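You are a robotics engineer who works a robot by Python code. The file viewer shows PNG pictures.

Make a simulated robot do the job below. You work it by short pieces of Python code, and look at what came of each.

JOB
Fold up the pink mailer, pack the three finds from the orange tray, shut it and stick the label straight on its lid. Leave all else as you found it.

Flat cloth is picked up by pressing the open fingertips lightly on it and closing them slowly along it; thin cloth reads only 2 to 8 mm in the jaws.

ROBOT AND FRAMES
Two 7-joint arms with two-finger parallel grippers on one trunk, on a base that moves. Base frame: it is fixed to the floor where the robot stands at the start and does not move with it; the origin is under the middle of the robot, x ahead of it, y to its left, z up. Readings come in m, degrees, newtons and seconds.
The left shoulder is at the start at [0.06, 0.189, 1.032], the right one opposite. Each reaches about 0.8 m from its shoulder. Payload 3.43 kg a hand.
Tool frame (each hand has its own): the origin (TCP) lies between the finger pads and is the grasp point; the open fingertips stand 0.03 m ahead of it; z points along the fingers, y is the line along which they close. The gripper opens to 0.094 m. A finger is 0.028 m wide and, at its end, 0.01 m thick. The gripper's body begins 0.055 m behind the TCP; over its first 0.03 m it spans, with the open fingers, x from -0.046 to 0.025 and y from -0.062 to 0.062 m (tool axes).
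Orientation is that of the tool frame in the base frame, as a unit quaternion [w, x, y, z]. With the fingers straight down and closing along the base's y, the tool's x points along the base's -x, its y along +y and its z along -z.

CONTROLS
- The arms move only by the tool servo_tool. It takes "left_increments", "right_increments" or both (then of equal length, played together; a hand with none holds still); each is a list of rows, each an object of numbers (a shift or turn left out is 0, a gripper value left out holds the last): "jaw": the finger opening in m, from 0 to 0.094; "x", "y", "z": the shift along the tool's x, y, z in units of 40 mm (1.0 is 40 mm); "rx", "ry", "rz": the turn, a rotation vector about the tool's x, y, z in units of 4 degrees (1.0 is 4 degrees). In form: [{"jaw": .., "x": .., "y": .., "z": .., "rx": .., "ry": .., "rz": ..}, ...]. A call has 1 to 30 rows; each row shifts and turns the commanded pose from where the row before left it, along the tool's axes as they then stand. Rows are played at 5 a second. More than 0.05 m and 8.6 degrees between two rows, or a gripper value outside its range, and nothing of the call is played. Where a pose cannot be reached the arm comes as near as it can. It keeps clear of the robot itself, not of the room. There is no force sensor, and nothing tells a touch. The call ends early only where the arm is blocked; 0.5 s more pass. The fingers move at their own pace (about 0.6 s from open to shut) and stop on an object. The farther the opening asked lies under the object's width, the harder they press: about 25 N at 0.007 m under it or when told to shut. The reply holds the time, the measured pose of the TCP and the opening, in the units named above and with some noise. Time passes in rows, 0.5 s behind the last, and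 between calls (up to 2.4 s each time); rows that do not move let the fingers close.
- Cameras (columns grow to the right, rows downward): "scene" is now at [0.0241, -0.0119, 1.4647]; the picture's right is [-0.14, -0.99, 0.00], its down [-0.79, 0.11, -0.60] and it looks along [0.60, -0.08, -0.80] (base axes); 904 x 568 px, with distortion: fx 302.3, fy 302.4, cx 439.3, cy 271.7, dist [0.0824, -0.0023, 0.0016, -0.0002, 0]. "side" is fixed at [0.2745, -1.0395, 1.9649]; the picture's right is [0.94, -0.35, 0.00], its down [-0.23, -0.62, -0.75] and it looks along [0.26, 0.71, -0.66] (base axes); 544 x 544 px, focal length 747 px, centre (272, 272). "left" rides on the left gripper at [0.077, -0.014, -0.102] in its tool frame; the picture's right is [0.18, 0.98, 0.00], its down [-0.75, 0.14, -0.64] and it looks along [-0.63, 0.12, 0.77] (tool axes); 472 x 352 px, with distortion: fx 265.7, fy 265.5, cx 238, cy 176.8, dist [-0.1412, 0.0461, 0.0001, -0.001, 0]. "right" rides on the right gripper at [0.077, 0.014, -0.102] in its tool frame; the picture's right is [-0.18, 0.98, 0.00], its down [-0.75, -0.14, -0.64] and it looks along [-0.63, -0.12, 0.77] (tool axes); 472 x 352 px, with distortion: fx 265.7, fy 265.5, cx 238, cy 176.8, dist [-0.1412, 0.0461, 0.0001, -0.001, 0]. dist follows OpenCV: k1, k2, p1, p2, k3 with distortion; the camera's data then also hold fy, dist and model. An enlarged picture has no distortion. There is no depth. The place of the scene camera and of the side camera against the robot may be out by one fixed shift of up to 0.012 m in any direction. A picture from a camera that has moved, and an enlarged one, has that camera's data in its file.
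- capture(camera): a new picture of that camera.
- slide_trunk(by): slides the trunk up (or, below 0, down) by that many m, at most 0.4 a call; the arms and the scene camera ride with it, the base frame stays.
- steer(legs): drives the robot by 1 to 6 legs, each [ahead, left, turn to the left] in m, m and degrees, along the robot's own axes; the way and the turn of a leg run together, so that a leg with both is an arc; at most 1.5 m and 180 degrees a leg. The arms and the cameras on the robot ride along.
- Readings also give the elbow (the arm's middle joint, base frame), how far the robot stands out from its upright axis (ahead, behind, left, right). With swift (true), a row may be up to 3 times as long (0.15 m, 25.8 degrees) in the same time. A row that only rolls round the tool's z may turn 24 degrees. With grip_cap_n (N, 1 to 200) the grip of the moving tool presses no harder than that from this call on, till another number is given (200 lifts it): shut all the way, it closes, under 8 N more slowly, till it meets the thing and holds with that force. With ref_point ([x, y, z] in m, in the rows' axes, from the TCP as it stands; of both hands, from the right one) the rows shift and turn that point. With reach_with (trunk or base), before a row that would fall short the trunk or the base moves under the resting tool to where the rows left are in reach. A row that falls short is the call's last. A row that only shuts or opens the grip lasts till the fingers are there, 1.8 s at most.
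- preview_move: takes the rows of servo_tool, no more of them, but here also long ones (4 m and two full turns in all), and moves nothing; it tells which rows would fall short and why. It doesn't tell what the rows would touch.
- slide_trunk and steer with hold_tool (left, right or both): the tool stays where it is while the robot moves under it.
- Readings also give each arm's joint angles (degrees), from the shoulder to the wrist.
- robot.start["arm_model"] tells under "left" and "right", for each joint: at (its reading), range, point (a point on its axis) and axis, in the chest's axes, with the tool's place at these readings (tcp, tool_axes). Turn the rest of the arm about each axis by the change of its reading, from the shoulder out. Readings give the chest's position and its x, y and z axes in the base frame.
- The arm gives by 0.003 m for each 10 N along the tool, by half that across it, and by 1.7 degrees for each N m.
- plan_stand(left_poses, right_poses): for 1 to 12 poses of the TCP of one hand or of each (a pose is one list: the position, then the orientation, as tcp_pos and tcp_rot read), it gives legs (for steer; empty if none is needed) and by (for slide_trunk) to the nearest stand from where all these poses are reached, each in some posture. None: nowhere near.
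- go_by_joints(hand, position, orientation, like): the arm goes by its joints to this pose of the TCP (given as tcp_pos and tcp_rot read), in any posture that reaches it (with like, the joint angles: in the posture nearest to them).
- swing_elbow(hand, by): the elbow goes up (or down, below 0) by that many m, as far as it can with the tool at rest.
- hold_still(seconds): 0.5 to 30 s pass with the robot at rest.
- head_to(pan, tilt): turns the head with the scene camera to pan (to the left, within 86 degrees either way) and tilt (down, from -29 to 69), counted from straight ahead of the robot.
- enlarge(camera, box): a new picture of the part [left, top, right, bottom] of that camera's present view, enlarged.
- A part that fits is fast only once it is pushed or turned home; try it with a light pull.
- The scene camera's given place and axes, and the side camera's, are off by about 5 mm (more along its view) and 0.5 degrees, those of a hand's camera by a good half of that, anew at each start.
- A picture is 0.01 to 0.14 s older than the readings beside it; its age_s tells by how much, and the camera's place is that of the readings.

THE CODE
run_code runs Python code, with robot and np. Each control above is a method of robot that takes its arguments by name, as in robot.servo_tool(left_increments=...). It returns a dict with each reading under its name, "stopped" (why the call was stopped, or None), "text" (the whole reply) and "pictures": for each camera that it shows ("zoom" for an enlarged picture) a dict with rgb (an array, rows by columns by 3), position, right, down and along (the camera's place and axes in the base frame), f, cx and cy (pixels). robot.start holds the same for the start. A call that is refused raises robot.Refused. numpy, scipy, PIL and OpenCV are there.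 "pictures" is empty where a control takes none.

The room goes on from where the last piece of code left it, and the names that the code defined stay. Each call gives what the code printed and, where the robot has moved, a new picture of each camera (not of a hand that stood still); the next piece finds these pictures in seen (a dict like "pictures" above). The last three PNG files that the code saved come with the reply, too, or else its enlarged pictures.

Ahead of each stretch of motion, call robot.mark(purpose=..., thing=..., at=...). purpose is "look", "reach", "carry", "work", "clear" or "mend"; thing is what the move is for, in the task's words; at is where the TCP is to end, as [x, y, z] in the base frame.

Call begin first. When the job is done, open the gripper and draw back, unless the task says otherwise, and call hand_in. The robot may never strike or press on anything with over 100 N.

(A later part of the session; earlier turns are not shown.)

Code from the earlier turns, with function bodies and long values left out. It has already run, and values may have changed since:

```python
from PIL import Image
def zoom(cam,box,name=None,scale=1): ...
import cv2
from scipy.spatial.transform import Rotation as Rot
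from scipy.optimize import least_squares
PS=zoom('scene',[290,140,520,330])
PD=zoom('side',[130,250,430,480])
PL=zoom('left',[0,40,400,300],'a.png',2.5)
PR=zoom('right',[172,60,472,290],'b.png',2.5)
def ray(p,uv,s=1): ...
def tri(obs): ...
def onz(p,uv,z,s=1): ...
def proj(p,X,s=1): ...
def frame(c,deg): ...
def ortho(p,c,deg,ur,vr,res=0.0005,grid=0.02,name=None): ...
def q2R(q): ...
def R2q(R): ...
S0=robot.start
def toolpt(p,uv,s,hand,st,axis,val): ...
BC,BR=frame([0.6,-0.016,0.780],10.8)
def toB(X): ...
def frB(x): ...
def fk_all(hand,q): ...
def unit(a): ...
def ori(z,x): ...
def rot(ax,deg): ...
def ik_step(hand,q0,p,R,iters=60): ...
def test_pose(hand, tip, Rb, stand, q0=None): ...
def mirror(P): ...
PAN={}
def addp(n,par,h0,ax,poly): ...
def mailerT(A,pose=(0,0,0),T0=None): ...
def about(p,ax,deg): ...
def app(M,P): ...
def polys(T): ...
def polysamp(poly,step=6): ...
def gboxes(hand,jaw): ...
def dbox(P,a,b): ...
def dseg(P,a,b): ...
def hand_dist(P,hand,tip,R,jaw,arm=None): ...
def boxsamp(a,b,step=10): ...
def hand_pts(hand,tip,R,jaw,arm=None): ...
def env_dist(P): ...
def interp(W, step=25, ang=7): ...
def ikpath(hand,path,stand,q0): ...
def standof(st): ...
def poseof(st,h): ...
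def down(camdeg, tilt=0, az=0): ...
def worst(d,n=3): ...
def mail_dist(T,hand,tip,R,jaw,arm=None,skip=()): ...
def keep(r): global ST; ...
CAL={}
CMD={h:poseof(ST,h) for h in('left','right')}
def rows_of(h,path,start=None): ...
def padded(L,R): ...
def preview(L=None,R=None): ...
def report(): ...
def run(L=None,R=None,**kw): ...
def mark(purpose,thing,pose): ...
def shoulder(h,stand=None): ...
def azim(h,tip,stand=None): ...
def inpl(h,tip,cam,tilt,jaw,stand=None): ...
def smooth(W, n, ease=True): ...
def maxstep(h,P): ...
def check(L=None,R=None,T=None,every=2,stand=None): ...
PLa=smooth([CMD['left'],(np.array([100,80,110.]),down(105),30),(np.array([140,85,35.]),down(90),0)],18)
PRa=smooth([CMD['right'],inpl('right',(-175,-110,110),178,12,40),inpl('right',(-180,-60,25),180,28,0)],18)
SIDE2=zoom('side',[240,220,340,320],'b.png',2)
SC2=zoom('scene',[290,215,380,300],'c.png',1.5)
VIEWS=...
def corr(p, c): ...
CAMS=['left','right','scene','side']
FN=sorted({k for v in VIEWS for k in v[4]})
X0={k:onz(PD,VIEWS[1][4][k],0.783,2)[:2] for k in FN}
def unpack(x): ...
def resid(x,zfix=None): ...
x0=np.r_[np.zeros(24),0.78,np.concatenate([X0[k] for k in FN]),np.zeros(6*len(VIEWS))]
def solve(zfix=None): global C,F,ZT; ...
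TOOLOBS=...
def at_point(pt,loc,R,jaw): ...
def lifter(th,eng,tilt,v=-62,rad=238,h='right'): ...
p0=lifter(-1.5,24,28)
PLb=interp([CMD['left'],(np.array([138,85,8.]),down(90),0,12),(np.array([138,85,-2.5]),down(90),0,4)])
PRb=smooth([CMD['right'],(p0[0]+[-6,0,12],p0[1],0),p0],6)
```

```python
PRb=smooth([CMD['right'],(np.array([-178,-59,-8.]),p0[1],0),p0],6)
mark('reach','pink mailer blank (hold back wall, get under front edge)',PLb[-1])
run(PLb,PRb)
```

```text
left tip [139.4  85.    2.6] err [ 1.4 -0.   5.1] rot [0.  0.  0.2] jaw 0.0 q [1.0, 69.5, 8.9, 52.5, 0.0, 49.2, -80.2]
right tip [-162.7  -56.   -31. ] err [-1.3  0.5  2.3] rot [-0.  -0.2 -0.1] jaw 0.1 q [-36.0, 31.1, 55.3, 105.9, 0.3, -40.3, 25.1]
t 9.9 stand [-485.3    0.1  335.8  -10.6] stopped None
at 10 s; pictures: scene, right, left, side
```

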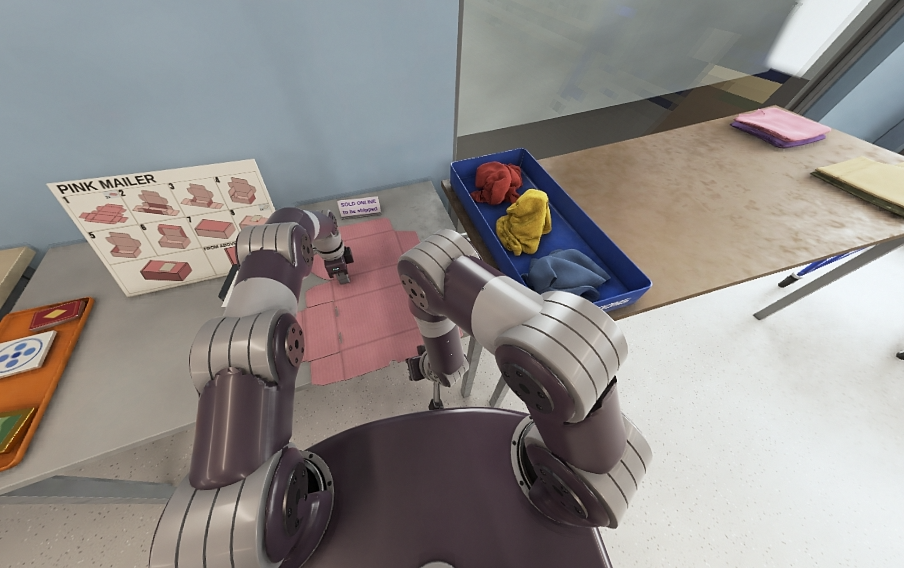

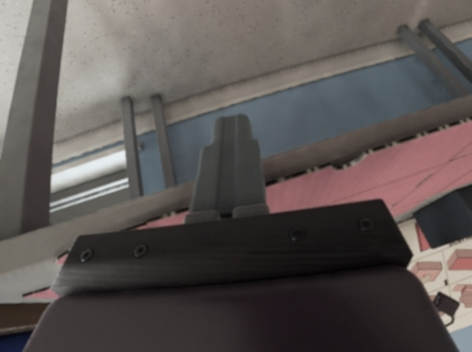

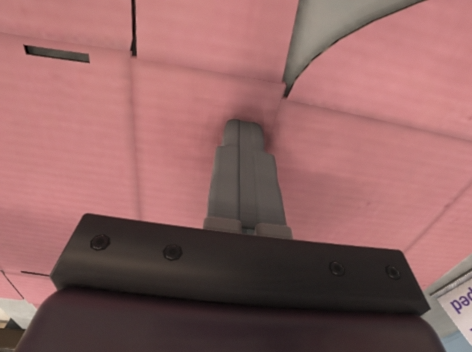

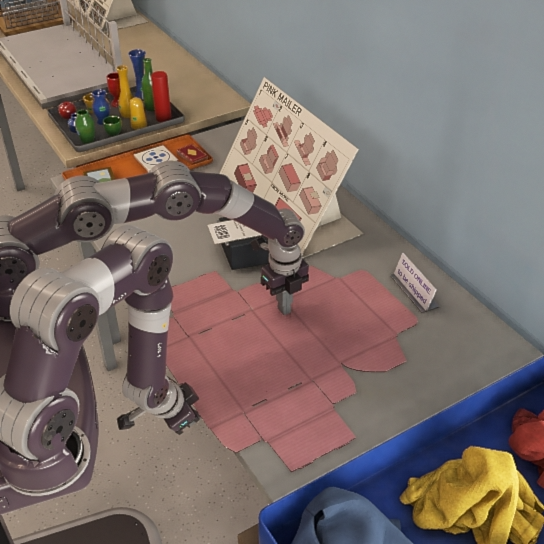

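```python
sol=solve(0.7826)
def cz(cam,box,name=None,scale=1):
    return corr(zoom(cam,box,name,scale),C[cam])
ths=np.r_[1,4,7.5,11,15,np.arange(19,41,4)]
PRc=[lifter(t,np.interp(t,[0,9,20],[24,24,38]),np.interp(t,[0,15,80],[28,28,12])) for t in ths]
Ts=[mailerT({'back':t},T0=about((79,0,0),(0,1,0),t)) for t in ths]
ths2=np.arange(43,80,4)
PRd=[lifter(t,38,np.interp(t,[0,15,80],[28,28,12])) for t in ths2]
Ts2=[mailerT({'back':t},T0=about((79,0,0),(0,1,0),t)) for t in ths2]
check(None,PRc+PRd,Ts+Ts2,2);preview(None,PRc+PRd);
```

```text
rms 0.44828401981787636 z 0.7826130988346867 +- 0.0003782912678092304 xy sd [0.0008 0.0008]
left [-0.2 -1.6 -2.5] [ 0.07 -0.23  0.18]
right [ 1.9  0.9 -6.7] [ 0.11  0.14 -0.03]
scene [ 0.8  6.2 10.8] [ 0.25 -0.08 -0.25]
side [-2.5  3.3  4.9] [0.09 0.07 0.36]
LF [ 79.6 122.8   2.6]; LN [-82.2 123.3   2.6]; RF [  79.7 -120.     2.6]; RN [ -81.5 -120.7    2.6]; eL [-140.4  196.5    2.6]; eR [-139.9 -192.2    2.6]; iLF [ 71.8 286.4   2.6]; iLN [-74.3 285.5   2.6]; iRF [  71.3 -283.     2.6]; iRN [ -74.1 -282.1    2.6]; sLF [ 40.5 118.6   2.6]; sLN [-43.2 118.5   2.6]; sRF [  40.9 -115.2    2.6]; sRN [ -43.3 -115.5    2.6]; right maxstep (np.float64(16.6), np.float64(1.0))
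 0 | L back/f-:-2 lid/f+:9 | R [-36  29  55 107   0 -39  25] e0 table:11 front/f+:1 earFR/F-:44 | hh elb:170
 2 | L back/f-:-2 lid/f+:9 | R [-35  24  53 112   0 -36  25] e0 table:12 front/f+:1 earFR/F-:44 | hh elb:180
 4 | L back/f-:-2 lid/f+:9 | R [-35  20  49 114   0 -32  24] e0 table:29 front/F+:1 earFR/body:44 | hh elb:182
 6 | L back/f-:-2 lid/f+:9 | R [-34  17  44 116   0 -23  24] e0 table:48 front/F+:1 earFR/body:40 | hh elb:176
 8 | L back/f+:-2 lid/f+:9 | R [-33  15  39 116   0 -14  23] e0 table:76 front/F+:1 earFR/body:41 | hh elb:162
10 | L back/f-:-2 lid/f+:9 | R [-32  14  33 115  -1  -4  22] e0 table:103 front/F+:1 earFR/body:42 | hh elb:139
12 | L back/f+:-2 lid/f+:9 | R [-31  16  27 113   1   5  20] e0 table:128 front/F+:1 earFR/body:44 | hh elb:119
14 | L back/f+:-2 lid/f+:9 | R [-30  18  22 108   0  14  19] e0 table:150 front/F+:0 base/f-:44 | hh elb:98
16 | L back/f+:-2 lid/f+:8 | R [-28  22  17 101   0  23  18] e0 table:167 front/F+:0 base/f-:42 | hh elb:81
18 | L back/f-:-2 lid/f+:8 | R [-27  28  13  94   0  32  17] e0 table:181 front/F+:0 base/f-:41 | hh elb:68
20 | L back/f+:-2 lid/f+:8 | R [-26  35   7  85   0  40  16] e0 table:190 front/f+:-0 base/f-:40 | hh elb:65
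PREVIEW every row is in reach
at 10 s; pictures: scene, side
```

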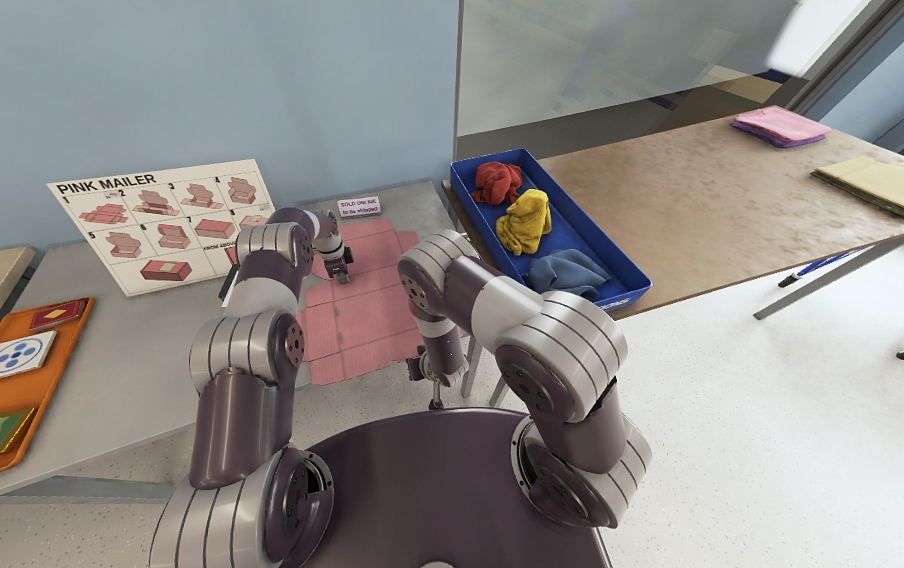

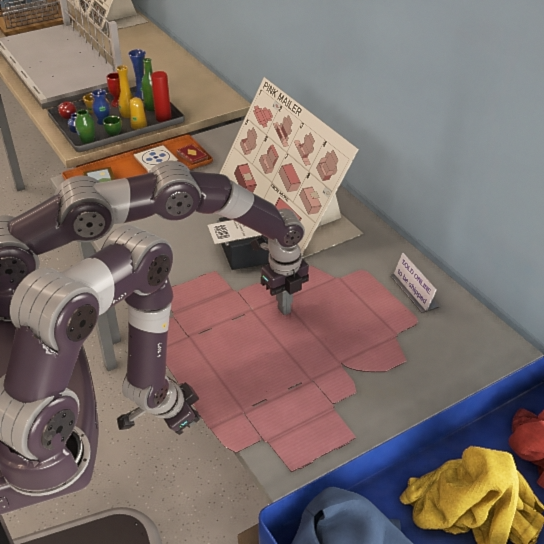

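```python
def overlay(p,T,name,s=2,names=None,hands=False):
    im=np.ascontiguousarray(cv2.resize(p['rgb'],None,fx=s,fy=s,interpolation=cv2.INTER_CUBIC))
    for n,P in polys(T).items():
        if names and n not in names: continue
        uv=proj(p,BC+(P/1000)@BR.T,s)
        cv2.polylines(im,[(uv*8).astype(np.int32)],True,(0,255,0),1,cv2.LINE_AA,3)
    Image.fromarray(im).save(name)
mark('work','pink mailer: fold the back crease',PRd[-1])
run(None,PRc)
def tr(x,y,z):
    M=np.eye(4);M[:3,3]=[x,y,z];return M
VA=cz('side',[130,200,430,480]);VB=cz('scene',[260,190,510,400])
T=mailerT({'back':39},T0=tr(-1.2,1.5,2)@about((80,0,0),(0,1,0),39))
overlay(VA,T,'a.png',2);overlay(VB,T,'b.png',1.5)
```

```text
left tip [141.7  84.1   3.7] err [ 3.7 -0.9  6.2] rot [ 0.  -0.4  0.3] jaw 0.0 q [1.0, 69.7, 8.8, 52.2, 0.0, 49.1, -80.0]
right tip [-110.5  -56.6  110.5] err [-4.7 -0.2  0.8] rot [-0.1 -0.1  0. ] jaw 0.1 q [-32.6, 11.7, 35.0, 114.5, 3.5, -3.3, 18.5]
t 12.5 stand [-485.    -0.2  335.5  -10.7] stopped None
at 12 s; pictures: scene, right, side, a.png, b.png
```

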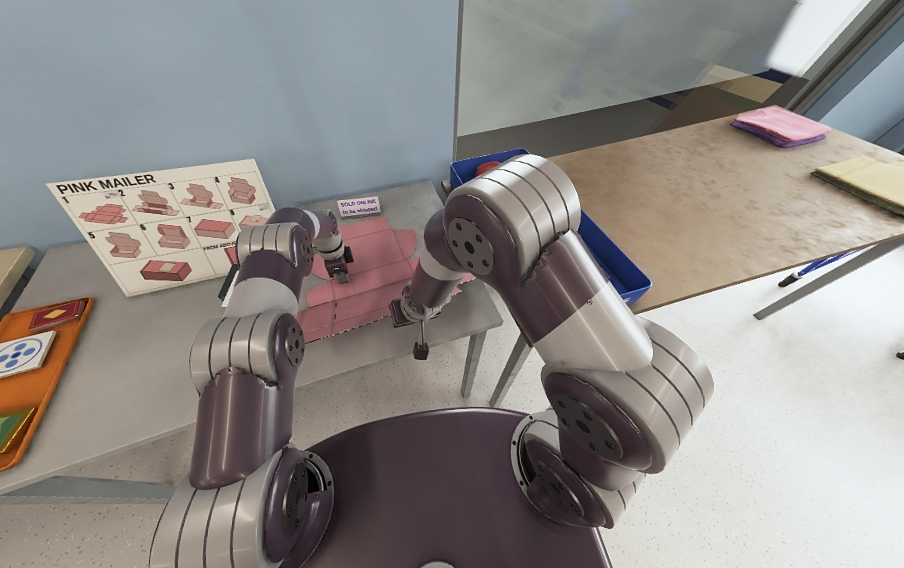

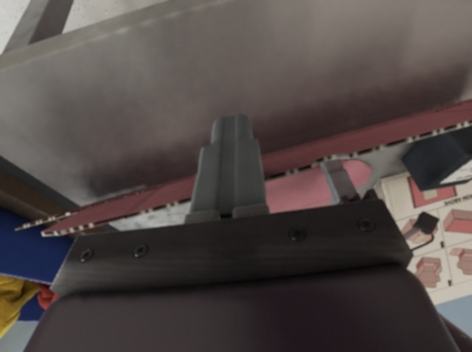

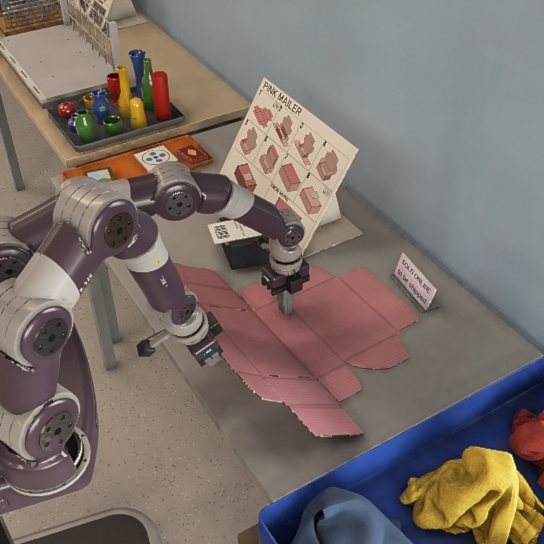

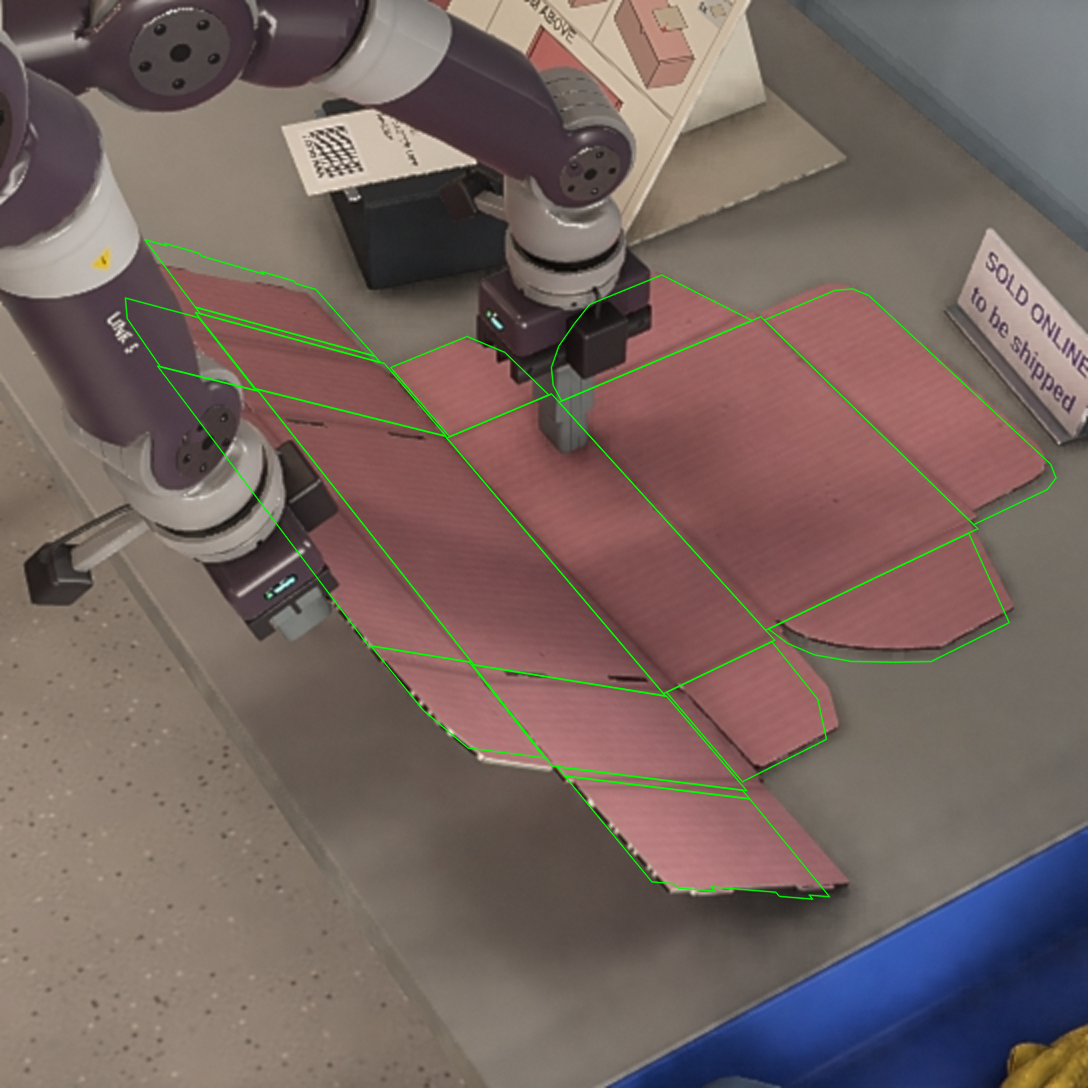

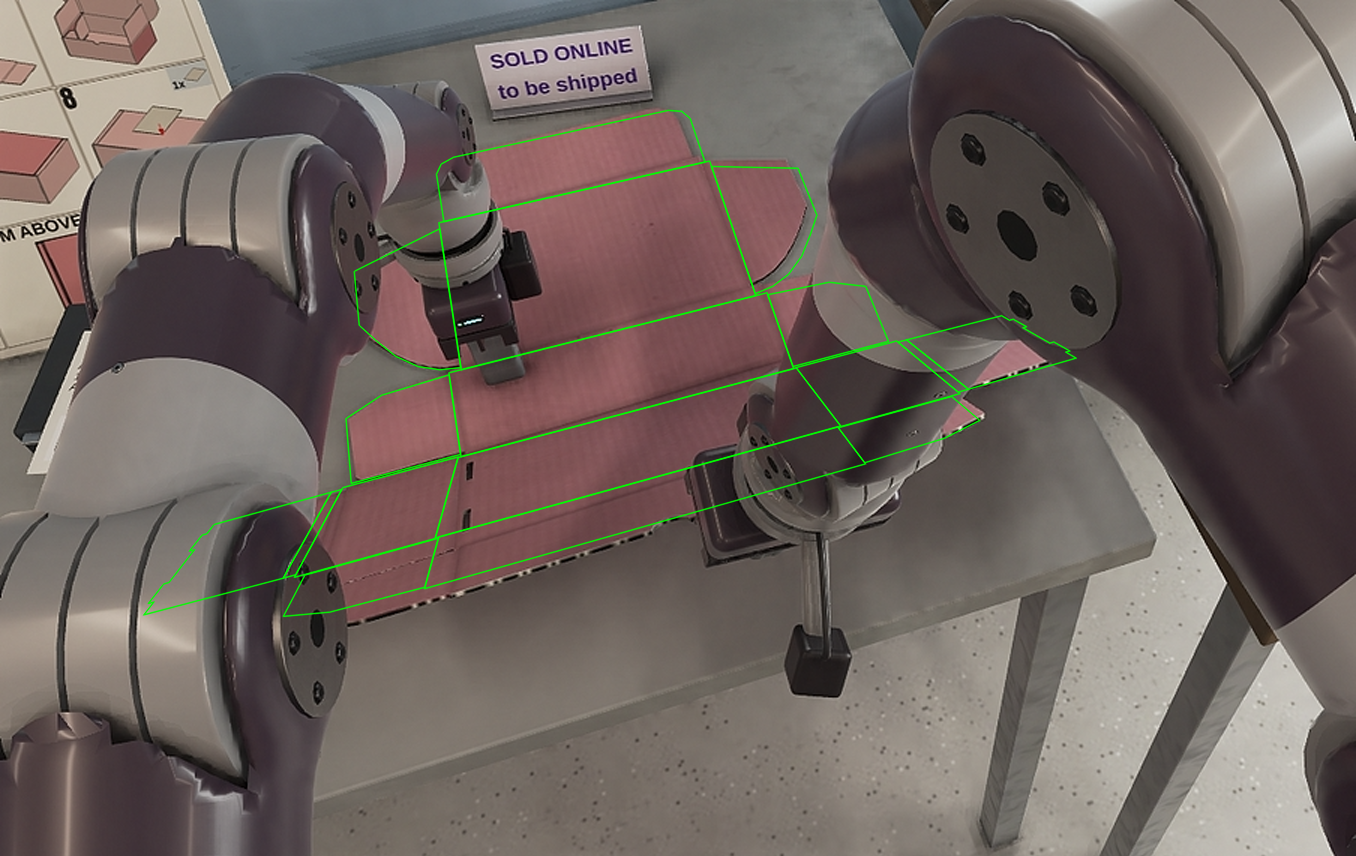

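```python
def ortho_model(p,name,ur=(-0.17,0.40),vr=(-0.30,0.30),res=0.0005):
    c=frB([-1.3,1.5,2.6])
    im=ortho(p,c,10.8+0.05,ur,vr,res,grid=0)
    for n,P in PAN.items():
        uv=np.c_[(vr[1]-P['poly'][:,1]/1000)/res,(ur[1]-P['poly'][:,0]/1000)/res]
        cv2.polylines(im,[(uv*8).astype(np.int32)],True,(0,255,0),1,cv2.LINE_AA,3)
    Image.fromarray(im).save(name)
ortho_model(corr(PD,C['side']),'a.png')
VA=cz('side',[190,250,430,460],'b.png',2)
```

```text
at 12 s; pictures: a.png, b.png
```

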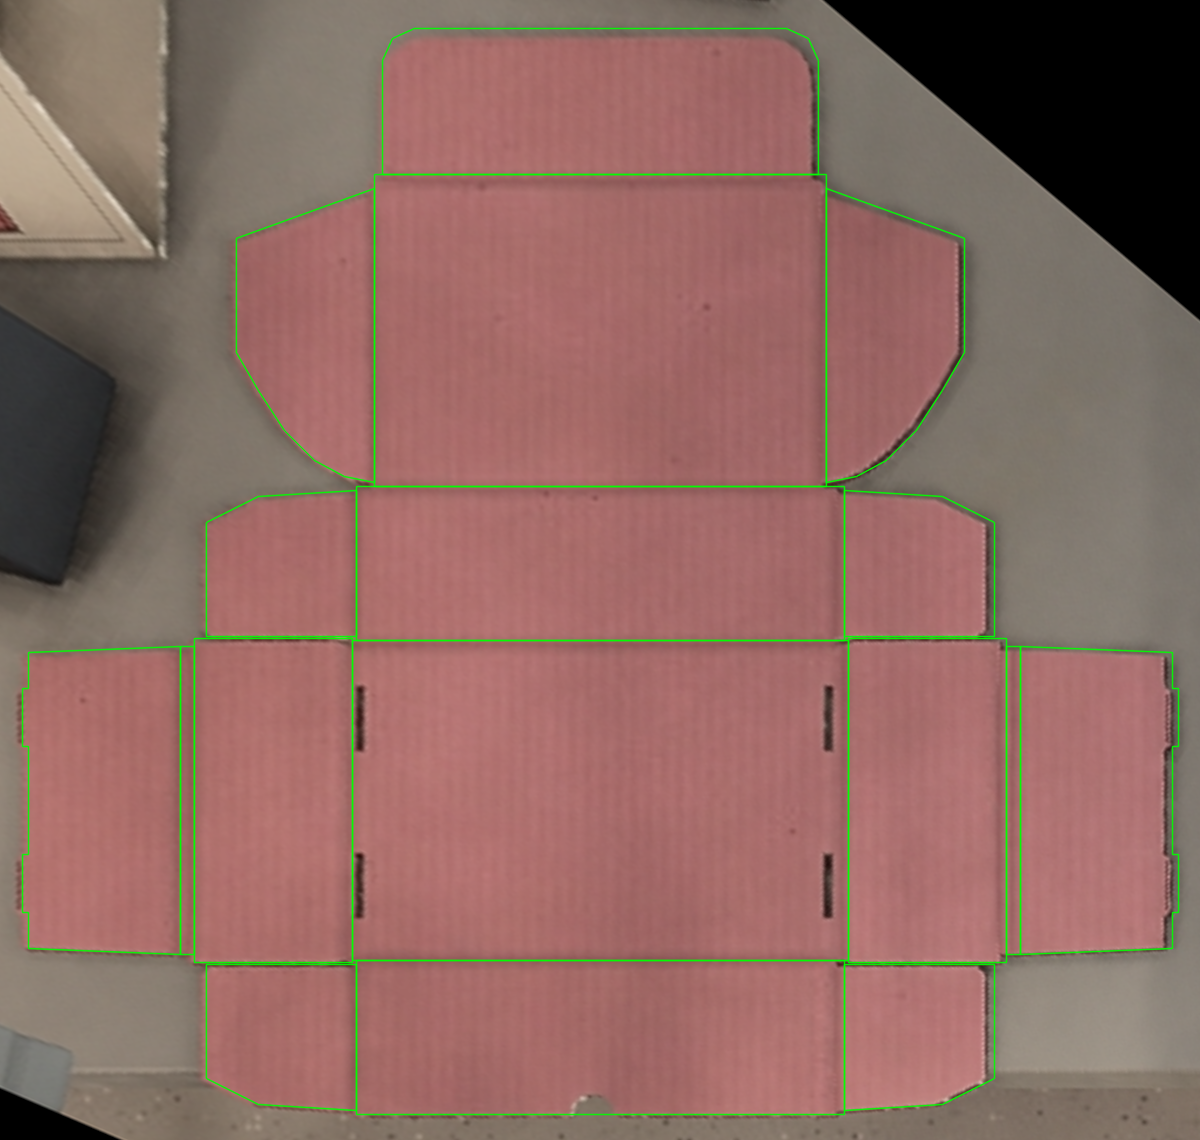

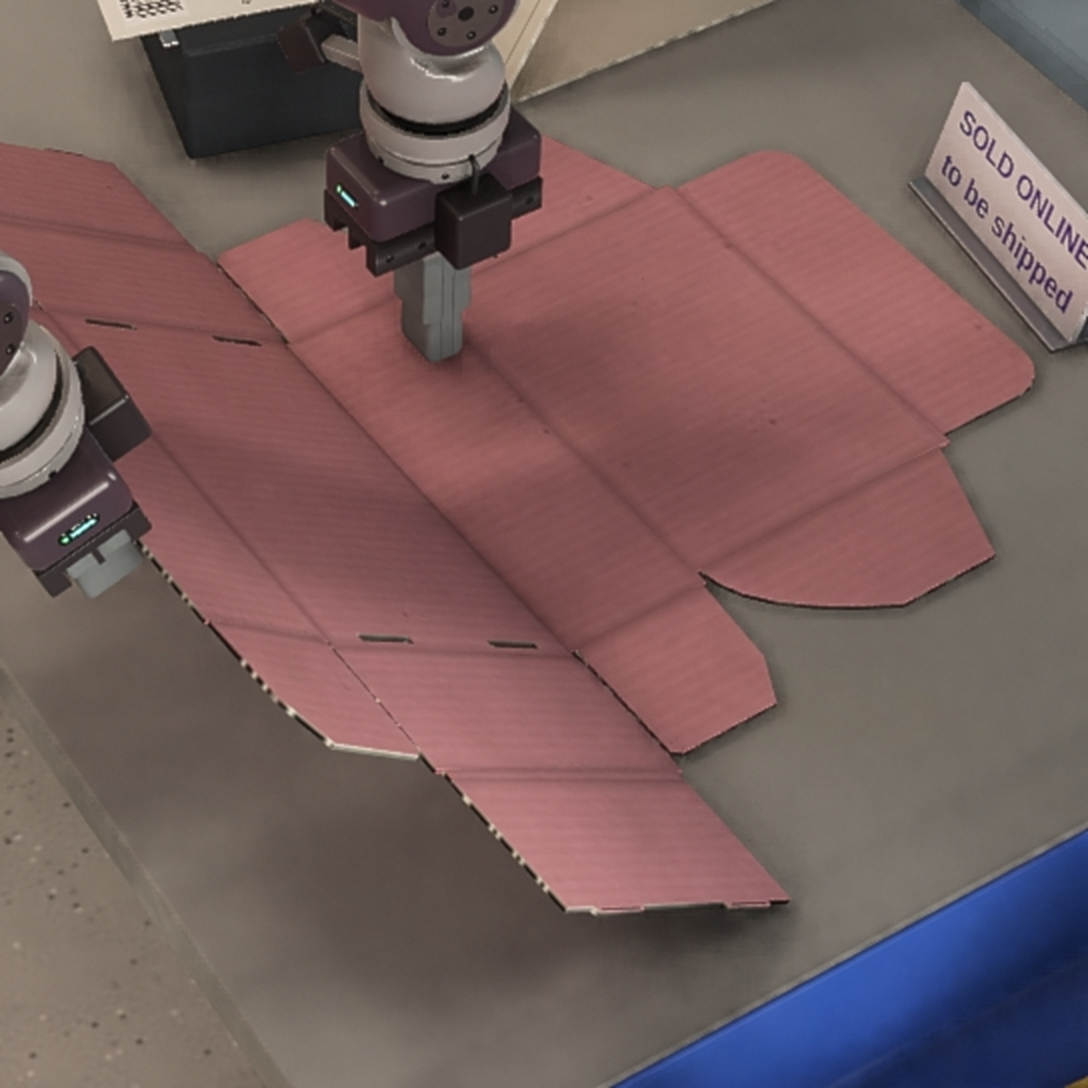

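```python
PAN={}
addp('base',None,(0,0),(1,0,0),[(-79.5,-123),(79.5,-123),(79.5,123),(-79.5,123)])
addp('front','base',(-79.5,0),(0,1,0),[(-79.5,-121),(-157,-121),(-157,121),(-79.5,121)])
addp('back','base',(79.5,0),(0,-1,0),[(79.5,-121),(156.5,-121),(156.5,121),(79.5,121)])
addp('lid','back',(156.5,0),(0,-1,0),[(156.5,-112),(311,-112),(311,112),(156.5,112)])
addp('flap','lid',(311,0),(0,-1,0),[(311,-107),(365,-107),(376,-102),(381,-91),(381,91),(376,102),(365,107),(311,107)])
for s,n in((1,'L'),(-1,'R')):
    m=(lambda P:P) if s==1 else mirror
    addp('earF'+n,'front',(0,121*s),(s,0,0),m([(-82,121),(-82,194.5),(-139,194.5),(-152,169),(-155,121)]))
    addp('earB'+n,'back',(0,121*s),(s,0,0),m([(82,121),(82,194.5),(139,194.5),(152,169),(155,121)]))
    addp('wing'+n,'lid',(0,112*s),(s,0,0),m([(159,112),(162,127),(170,142),(185,157),(205,170),(224,180.5),(280,180.5),(304,112)]))
    addp('out'+n,'base',(0,123*s),(s,0,0),m([(-80.5,123),(-80.5,201),(80.5,201),(80.5,123)]))
    addp('sp'+n,'out'+n,(0,201*s),(s,0,0),m([(-77,201),(-77,207.5),(77,207.5),(77,201)]))
    addp('in'+n,'sp'+n,(0,207.5*s),(s,0,0),m([(-77,207.5),(-73,284),(-56,284),(-56,287.5),(-27,287.5),(-27,284),(27,284),(27,287.5),(56,287.5),(56,284),(73,284),(77,207.5)]))
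SAMP={n:polysamp(p['poly']) for n,p in PAN.items()}
def stateT(S):
    T0=tr(0,0,1.3+S.get('w',0))@about((79.5,0,0),(0,1,0),S.get('pitch',0))@about((0,0,0),(1,0,0),S.get('roll',0))
    return mailerT(S,(S['u'],S['v'],S['yaw']),T0)
def b2w(P): return BC+(np.atleast_2d(P)/1000)@BR.T
def fit(S,free,obs,prior=None,quiet=False):
    # obs: list of (picture, scale, [(panel,u,v,px,py),...])
    S=dict(S);x0=np.array([S.get(k,0) for k in free],float)
    def f(x):
        S.update(zip(free,x));T=stateT(S);r=[]
        for p,s,L in obs:
            for n,u,v,a,b in L: r+=list(proj(p,b2w(app(T[n],[[u,v,0.8]])),s)[0]-(a,b))
        return np.r_[r,(x-x0)*0.03]
    sol=least_squares(f,x0,loss='soft_l1',f_scale=4);f(sol.x)
    if not quiet: print({k:round(float(v),1) for k,v in S.items()},'\n res',sol.fun[:-len(free)].round(0).astype(int))
    return S
MS=dict(u=-1.3,v=1.7,yaw=0.05,pitch=39,back=39)
MS=fit(MS,['u','v','yaw','w','pitch','back','lid','front','outR'],[(VA,2,[('lid',311,-112,948,441),('lid',311,112,668,186),('wingR',280,-180.5,995,555),('wingR',224,-180.5,905,603),('earBR',139,-194.5,777,703),('earBR',82,-194.5,681,753),
('base',42,-117,513,645),('base',-42,-117,385,638),('base',42,117,237,341),('base',-42,117,111,324),('inR',73,-284,789,901),('inR',-73,-284,565,907),('front',-157,-121,212,620),('earFR',-139,-194.5,331,742)])])
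T=stateT(MS);tip,R,j=poseof(ST,'right')
e=app(T['front'],[[-157,-62,0]])[0];print(e,R.T@(e-tip))
```

```text
{'u': 4.0, 'v': -2.0, 'yaw': 2.2, 'pitch': 34.7, 'back': 33.1, 'w': 1.2, 'lid': 1.4, 'front': 6.4, 'outR': -0.6} 
 res [ 1  0  0  0  0 -1 -2  1  0 -1 -5  2  1 -2  1  0  1 -1  0  0  1 -1  1  2 -5 -1  4  0]
[-103.2604  -68.2254  143.851 ] [-18.747   -7.1636 -29.9201]
at 12 s; pictures: none, as the robot has not moved
```

```python
tip,R,j=poseof(ST,'right');loc=np.array([-14,0,-30.]);c0=tip+R@loc
T=stateT(MS);h0=app(T['back'],[[79.5,0,0]])[0];hax=T['back'][:3,:3]@np.array([0,1,0.])
PRd=[];Ts2=[]
for d in np.linspace(4,47,12):
    c=app(about(h0,hax,d),[c0])[0];t=c
    for _ in range(3):
        R=down(180,np.interp(d,[0,47],[22,10]),azim('right',t));t=c-R@loc
    PRd.append((t,R,0));Ts2.append(stateT({**MS,'pitch':MS['pitch']+d,'back':MS['back']+d}))
check(None,PRd,Ts2,3)
print(mail_dist(Ts2[-1],'left',*poseof(ST,'left'),ikpath('left',[CMD['left']],standof(ST),ST['left_joint angles'])[0][2]))
```

```text
right maxstep (np.float64(16.4), np.float64(1.1))
 0 | L back/f-:-3 lid/f+:9 | R [-32  12  32 114   3   1  18] e0 table:118 front/F+:3 earFR/body:51 | hh elb:129
 3 | L back/f-:-3 lid/f+:9 | R [-30  17  21 109   0  14  19] e0 table:153 front/F+:3 earFR/F-:52 | hh elb:97
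 6 | L back/f-:-3 lid/f+:9 | R [-29  23  14 100   0  28  18] e0 table:180 front/F+:3 base/f-:51 | hh elb:71
 9 | L back/f-:-3 lid/f+:9 | R [-27  33   7  88   0  40  17] e0 table:198 front/f+:2 base/f-:50 | hh elb:58
11 | L back/f-:-3 lid/f+:9 | R [-26  42   1  78   0  49  16] e0 table:205 front/f+:-1 base/f-:50 | hh fore:55
{'base/body': np.float64(17.658540371696983), 'front/fore': np.float64(7.751202339163193), 'back/f-': np.float64(2.646641114847164), 'lid/f+': np.float64(6.128380959531222), 'flap/body': np.float64(145.51688313961634), 'earFL/fore': np.float64(16.482128694572275), 'earBL/f-': np.float64(26.049974467899347), 'wingL/f+': np.float64(19.447427695359124), 'outL/body': np.float64(24.60111354932336), 'spL/cam': np.float64(52.399397062354495), 'inL/cam': np.float64(54.88954506368155), 'earFR/bbox': np.float64(168.32845825865144), 'earBR/bbox': np.float64(183.70323794184205), 'wingR/bbox': np.float64(176.06062803922208), 'outR/bbox': np.float64(165.6196178822047), 'spR/bbox': np.float64(241.50981263203045), 'inR/bbox': np.float64(247.89316018045366)}
at 12 s; pictures: none, as the robot has not moved
```

```python
def arcpose(d):
    c=app(about(h0,hax,d),[c0])[0];t=c
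    for _ in range(3):
        R=down(180,np.interp(d,[0,47],[22,10]),azim('right',t));t=c-R@loc
    return (t,R,0)
PRd=[arcpose(d) for d in np.linspace(4,45,12)]
run(None,PRd)
VA=cz('side',[170,190,430,460],'a.png',2)
```

```text
left tip [141.6  84.    3.7] err [ 3.6 -1.   6.2] rot [-0.1 -0.2  0.2] jaw 0.0 q [1.0, 69.4, 8.9, 52.4, 0.0, 49.0, -80.2]
right tip [ 38.  -54.4 206.6] err [-1.6 -1.  -0.3] rot [0.2 0.  0.2] jaw 0.1 q [-26.5, 34.7, 10.6, 76.5, 0.2, 47.6, 15.6]
t 15.3 stand [-485.2   -0.6  335.3  -10.7] stopped None
at 15 s; pictures: scene, right, side, a.png
```

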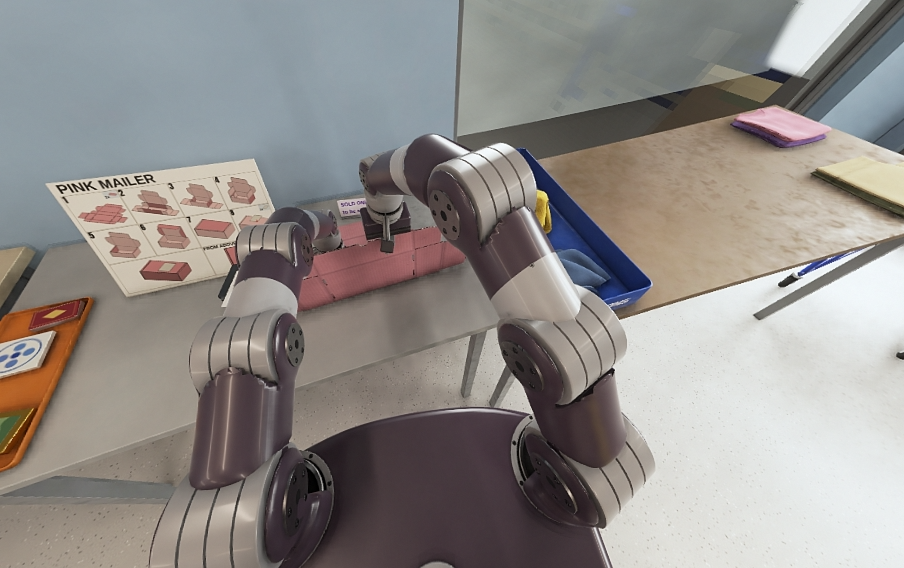

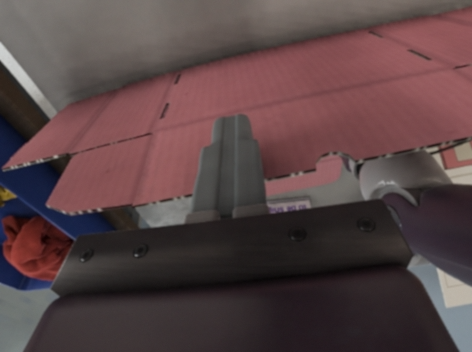

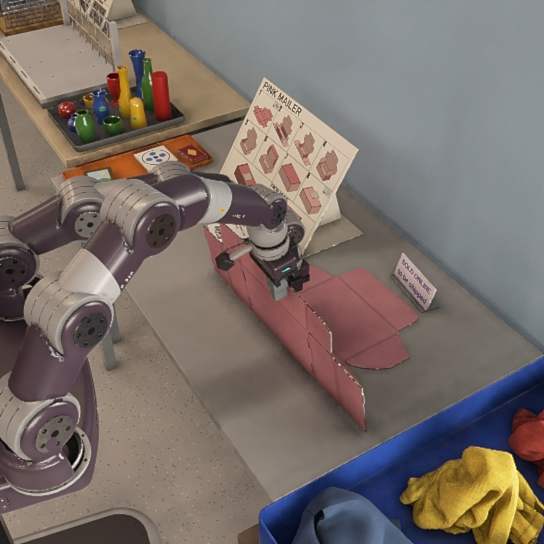

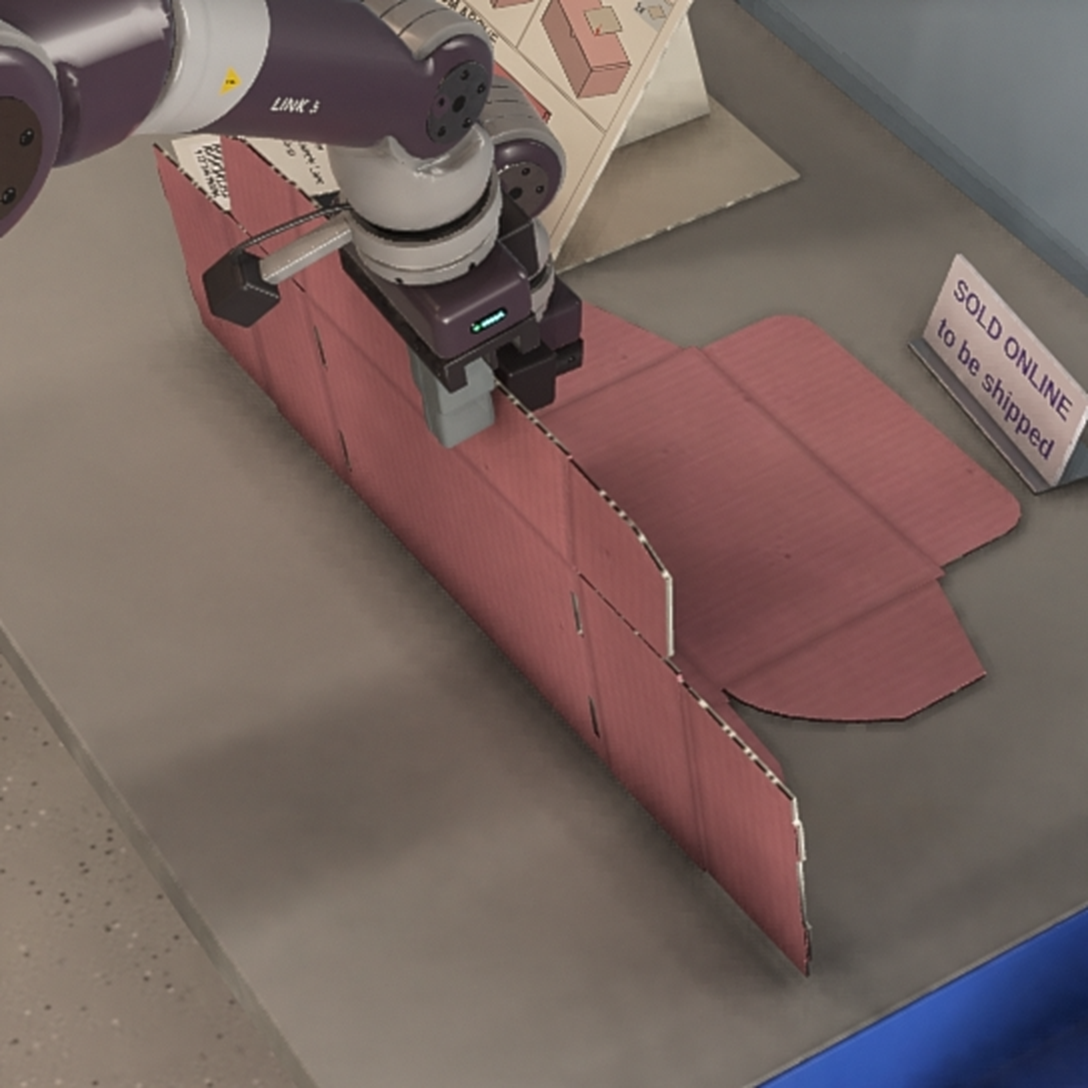

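```python
MS=fit({**MS,'pitch':80,'back':78},['u','v','yaw','w','pitch','back','lid','front','outR'],[(VA,2,[('lid',311,-112,944,571),('lid',311,112,697,347),('wingR',280,-180.5,987,674),('wingR',224,-180.5,905,718),
('base',42,-117,595,717),('base',-42,-117,578,612),('base',42,117,344,450),('base',-42,117,320,344),('inR',73,-284,809,975),('inR',-73,-284,795,799),('front',-157,-121,571,458),('earFR',-139,-194.5,668,576)])])
PRe=[arcpose(d) for d in np.linspace(42,15,8)]
mark('clear','pink mailer: let the crease spring back',PRe[-1])
run(None,PRe)
VA=cz('side',[170,190,430,460],'a.png',2)
```

```text
{'u': -1.6, 'v': -7.4, 'yaw': 2.1, 'pitch': 80.5, 'back': 82.1, 'w': 6.7, 'lid': -2.3, 'front': 5.8, 'outR': 0.4} 
 res [ 1  2 -3 -2 -2  0 -2  0  1  0  0  1  3 -1  1  1  3  1 -1  1 -1 -5  0  2]
left tip [141.6  84.1   3.7] err [ 3.6 -0.9  6.2] rot [ 0.1 -0.2  0.2] jaw 0.0 q [1.0, 69.6, 8.8, 52.3, 0.0, 49.1, -80.2]
right tip [-70.2 -56.2 158. ] err [-0.7 -0.2  2.1] rot [-0.  -0.2 -0.1] jaw 0.1 q [-30.6, 13.5, 26.2, 107.6, -0.9, 14.4, 20.9]
t 17.2 stand [-485.7   -0.7  335.3  -10.7] stopped None
at 17 s; pictures: scene, right, side, a.png
```

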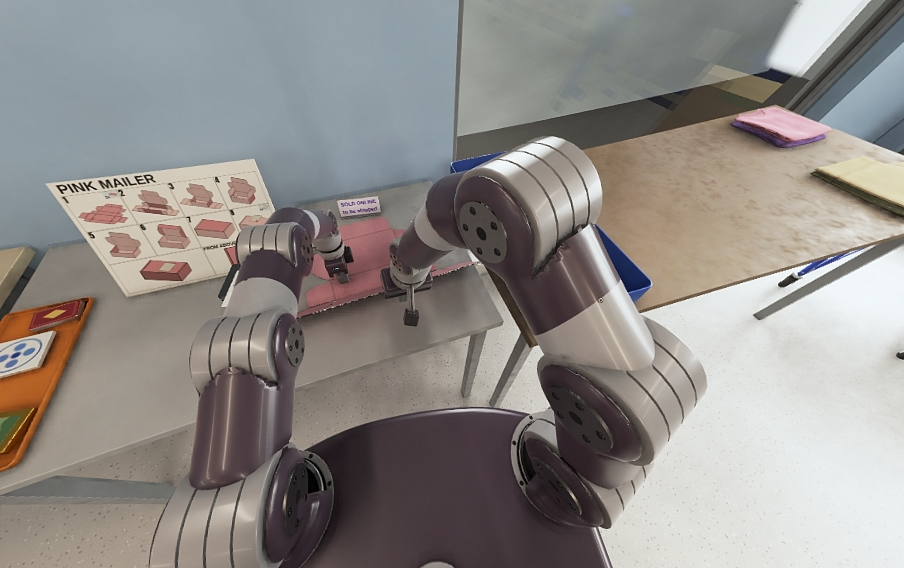

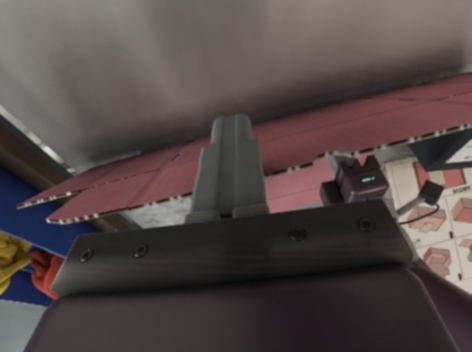

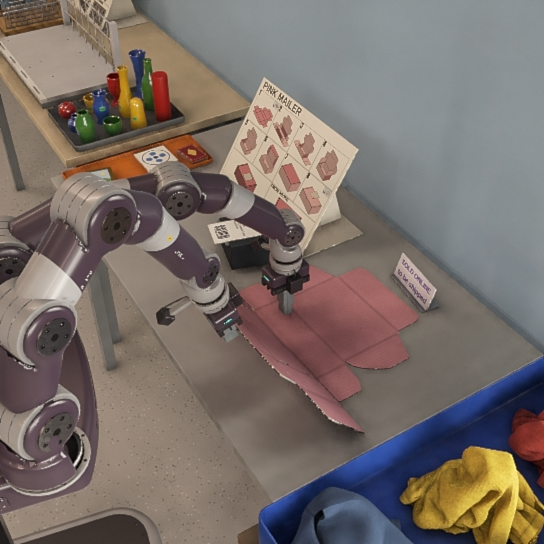

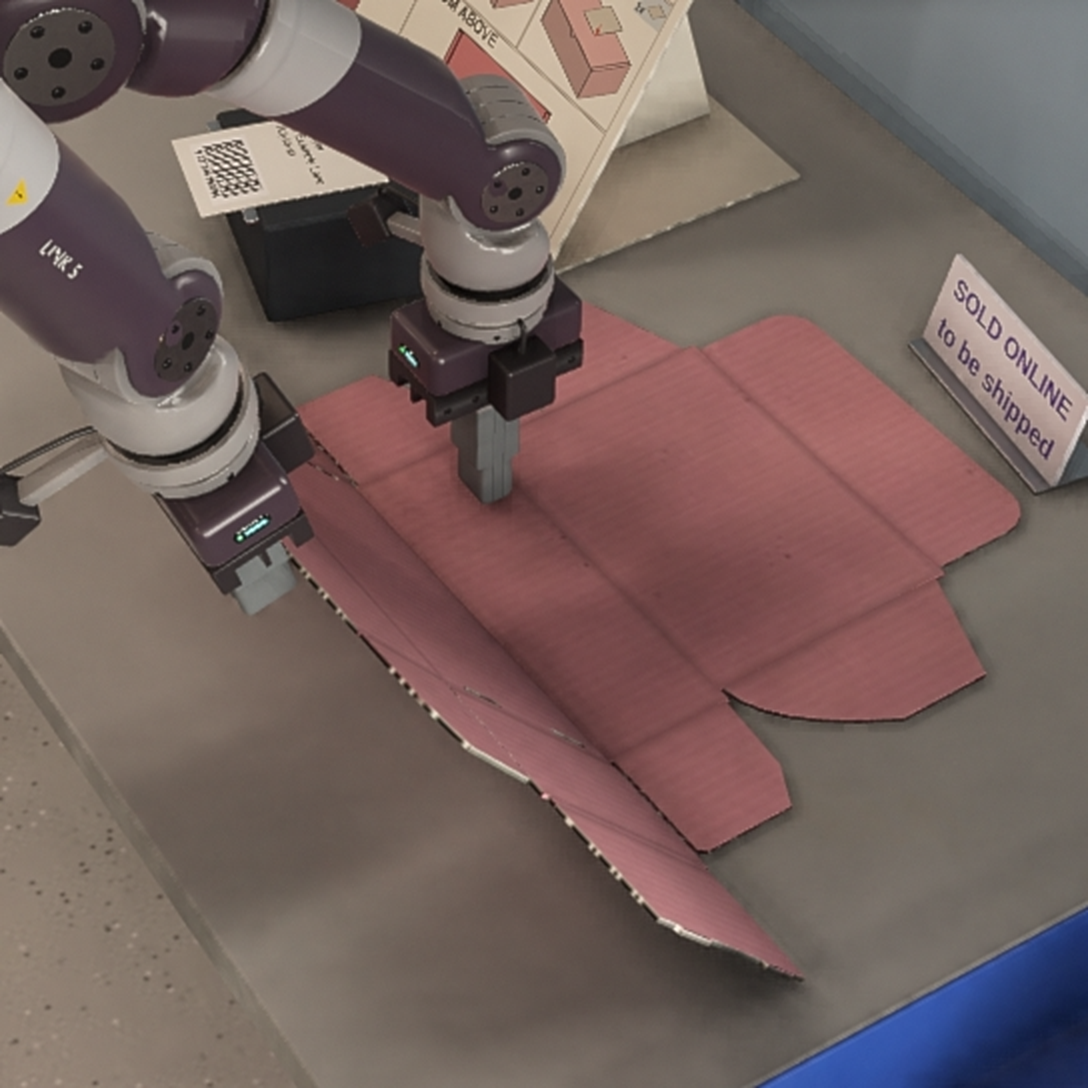

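```python
MS=fit({**MS,'pitch':50,'back':50,'u':4,'v':-2,'w':0,'lid':0},['u','v','yaw','pitch','back','front','outR'],[(VA,2,[('lid',311,-112,944,571),('lid',311,112,697,347),('wingR',280,-180.5,987,674),('wingR',224,-180.5,905,718),
('earBR',139,-194.5,792,805),('base',42,-117,570,739),('base',-42,-117,479,697),('inR',73,-284,804,980),('inR',-73,-284,660,920),('earFR',-139,-194.5,467,746)])])
PRe=[arcpose(d) for d in np.linspace(12,-12,7)]
run(None,PRe)
VA=cz('side',[170,190,430,460],'a.png',2)
```

```text
{'u': 4.3, 'v': -1.9, 'yaw': 2.0, 'pitch': 50.2, 'back': 50.1, 'w': 0.0, 'lid': 0.0, 'front': 2.4, 'outR': -0.3} 
 res [ 1  1 -1 -1 -1  0 -1  0  0  1  0  0  3  0  1 -1 -3 -1  1  1]
left tip [141.6  84.1   3.6] err [ 3.6 -0.9  6.1] rot [ 0.1 -0.2  0.2] jaw 0.0 q [1.0, 69.6, 8.8, 52.3, 0.0, 49.1, -80.2]
right tip [-136.9  -57.6   67.3] err [-1.1 -0.4  0.1] rot [ 0.  -0.3  0.2] jaw 0.1 q [-33.9, 14.7, 41.2, 115.9, 0.0, -14.1, 23.0]
t 19.1 stand [-485.6   -0.7  335.3  -10.7] stopped None
at 19 s; pictures: scene, right, side, a.png
```

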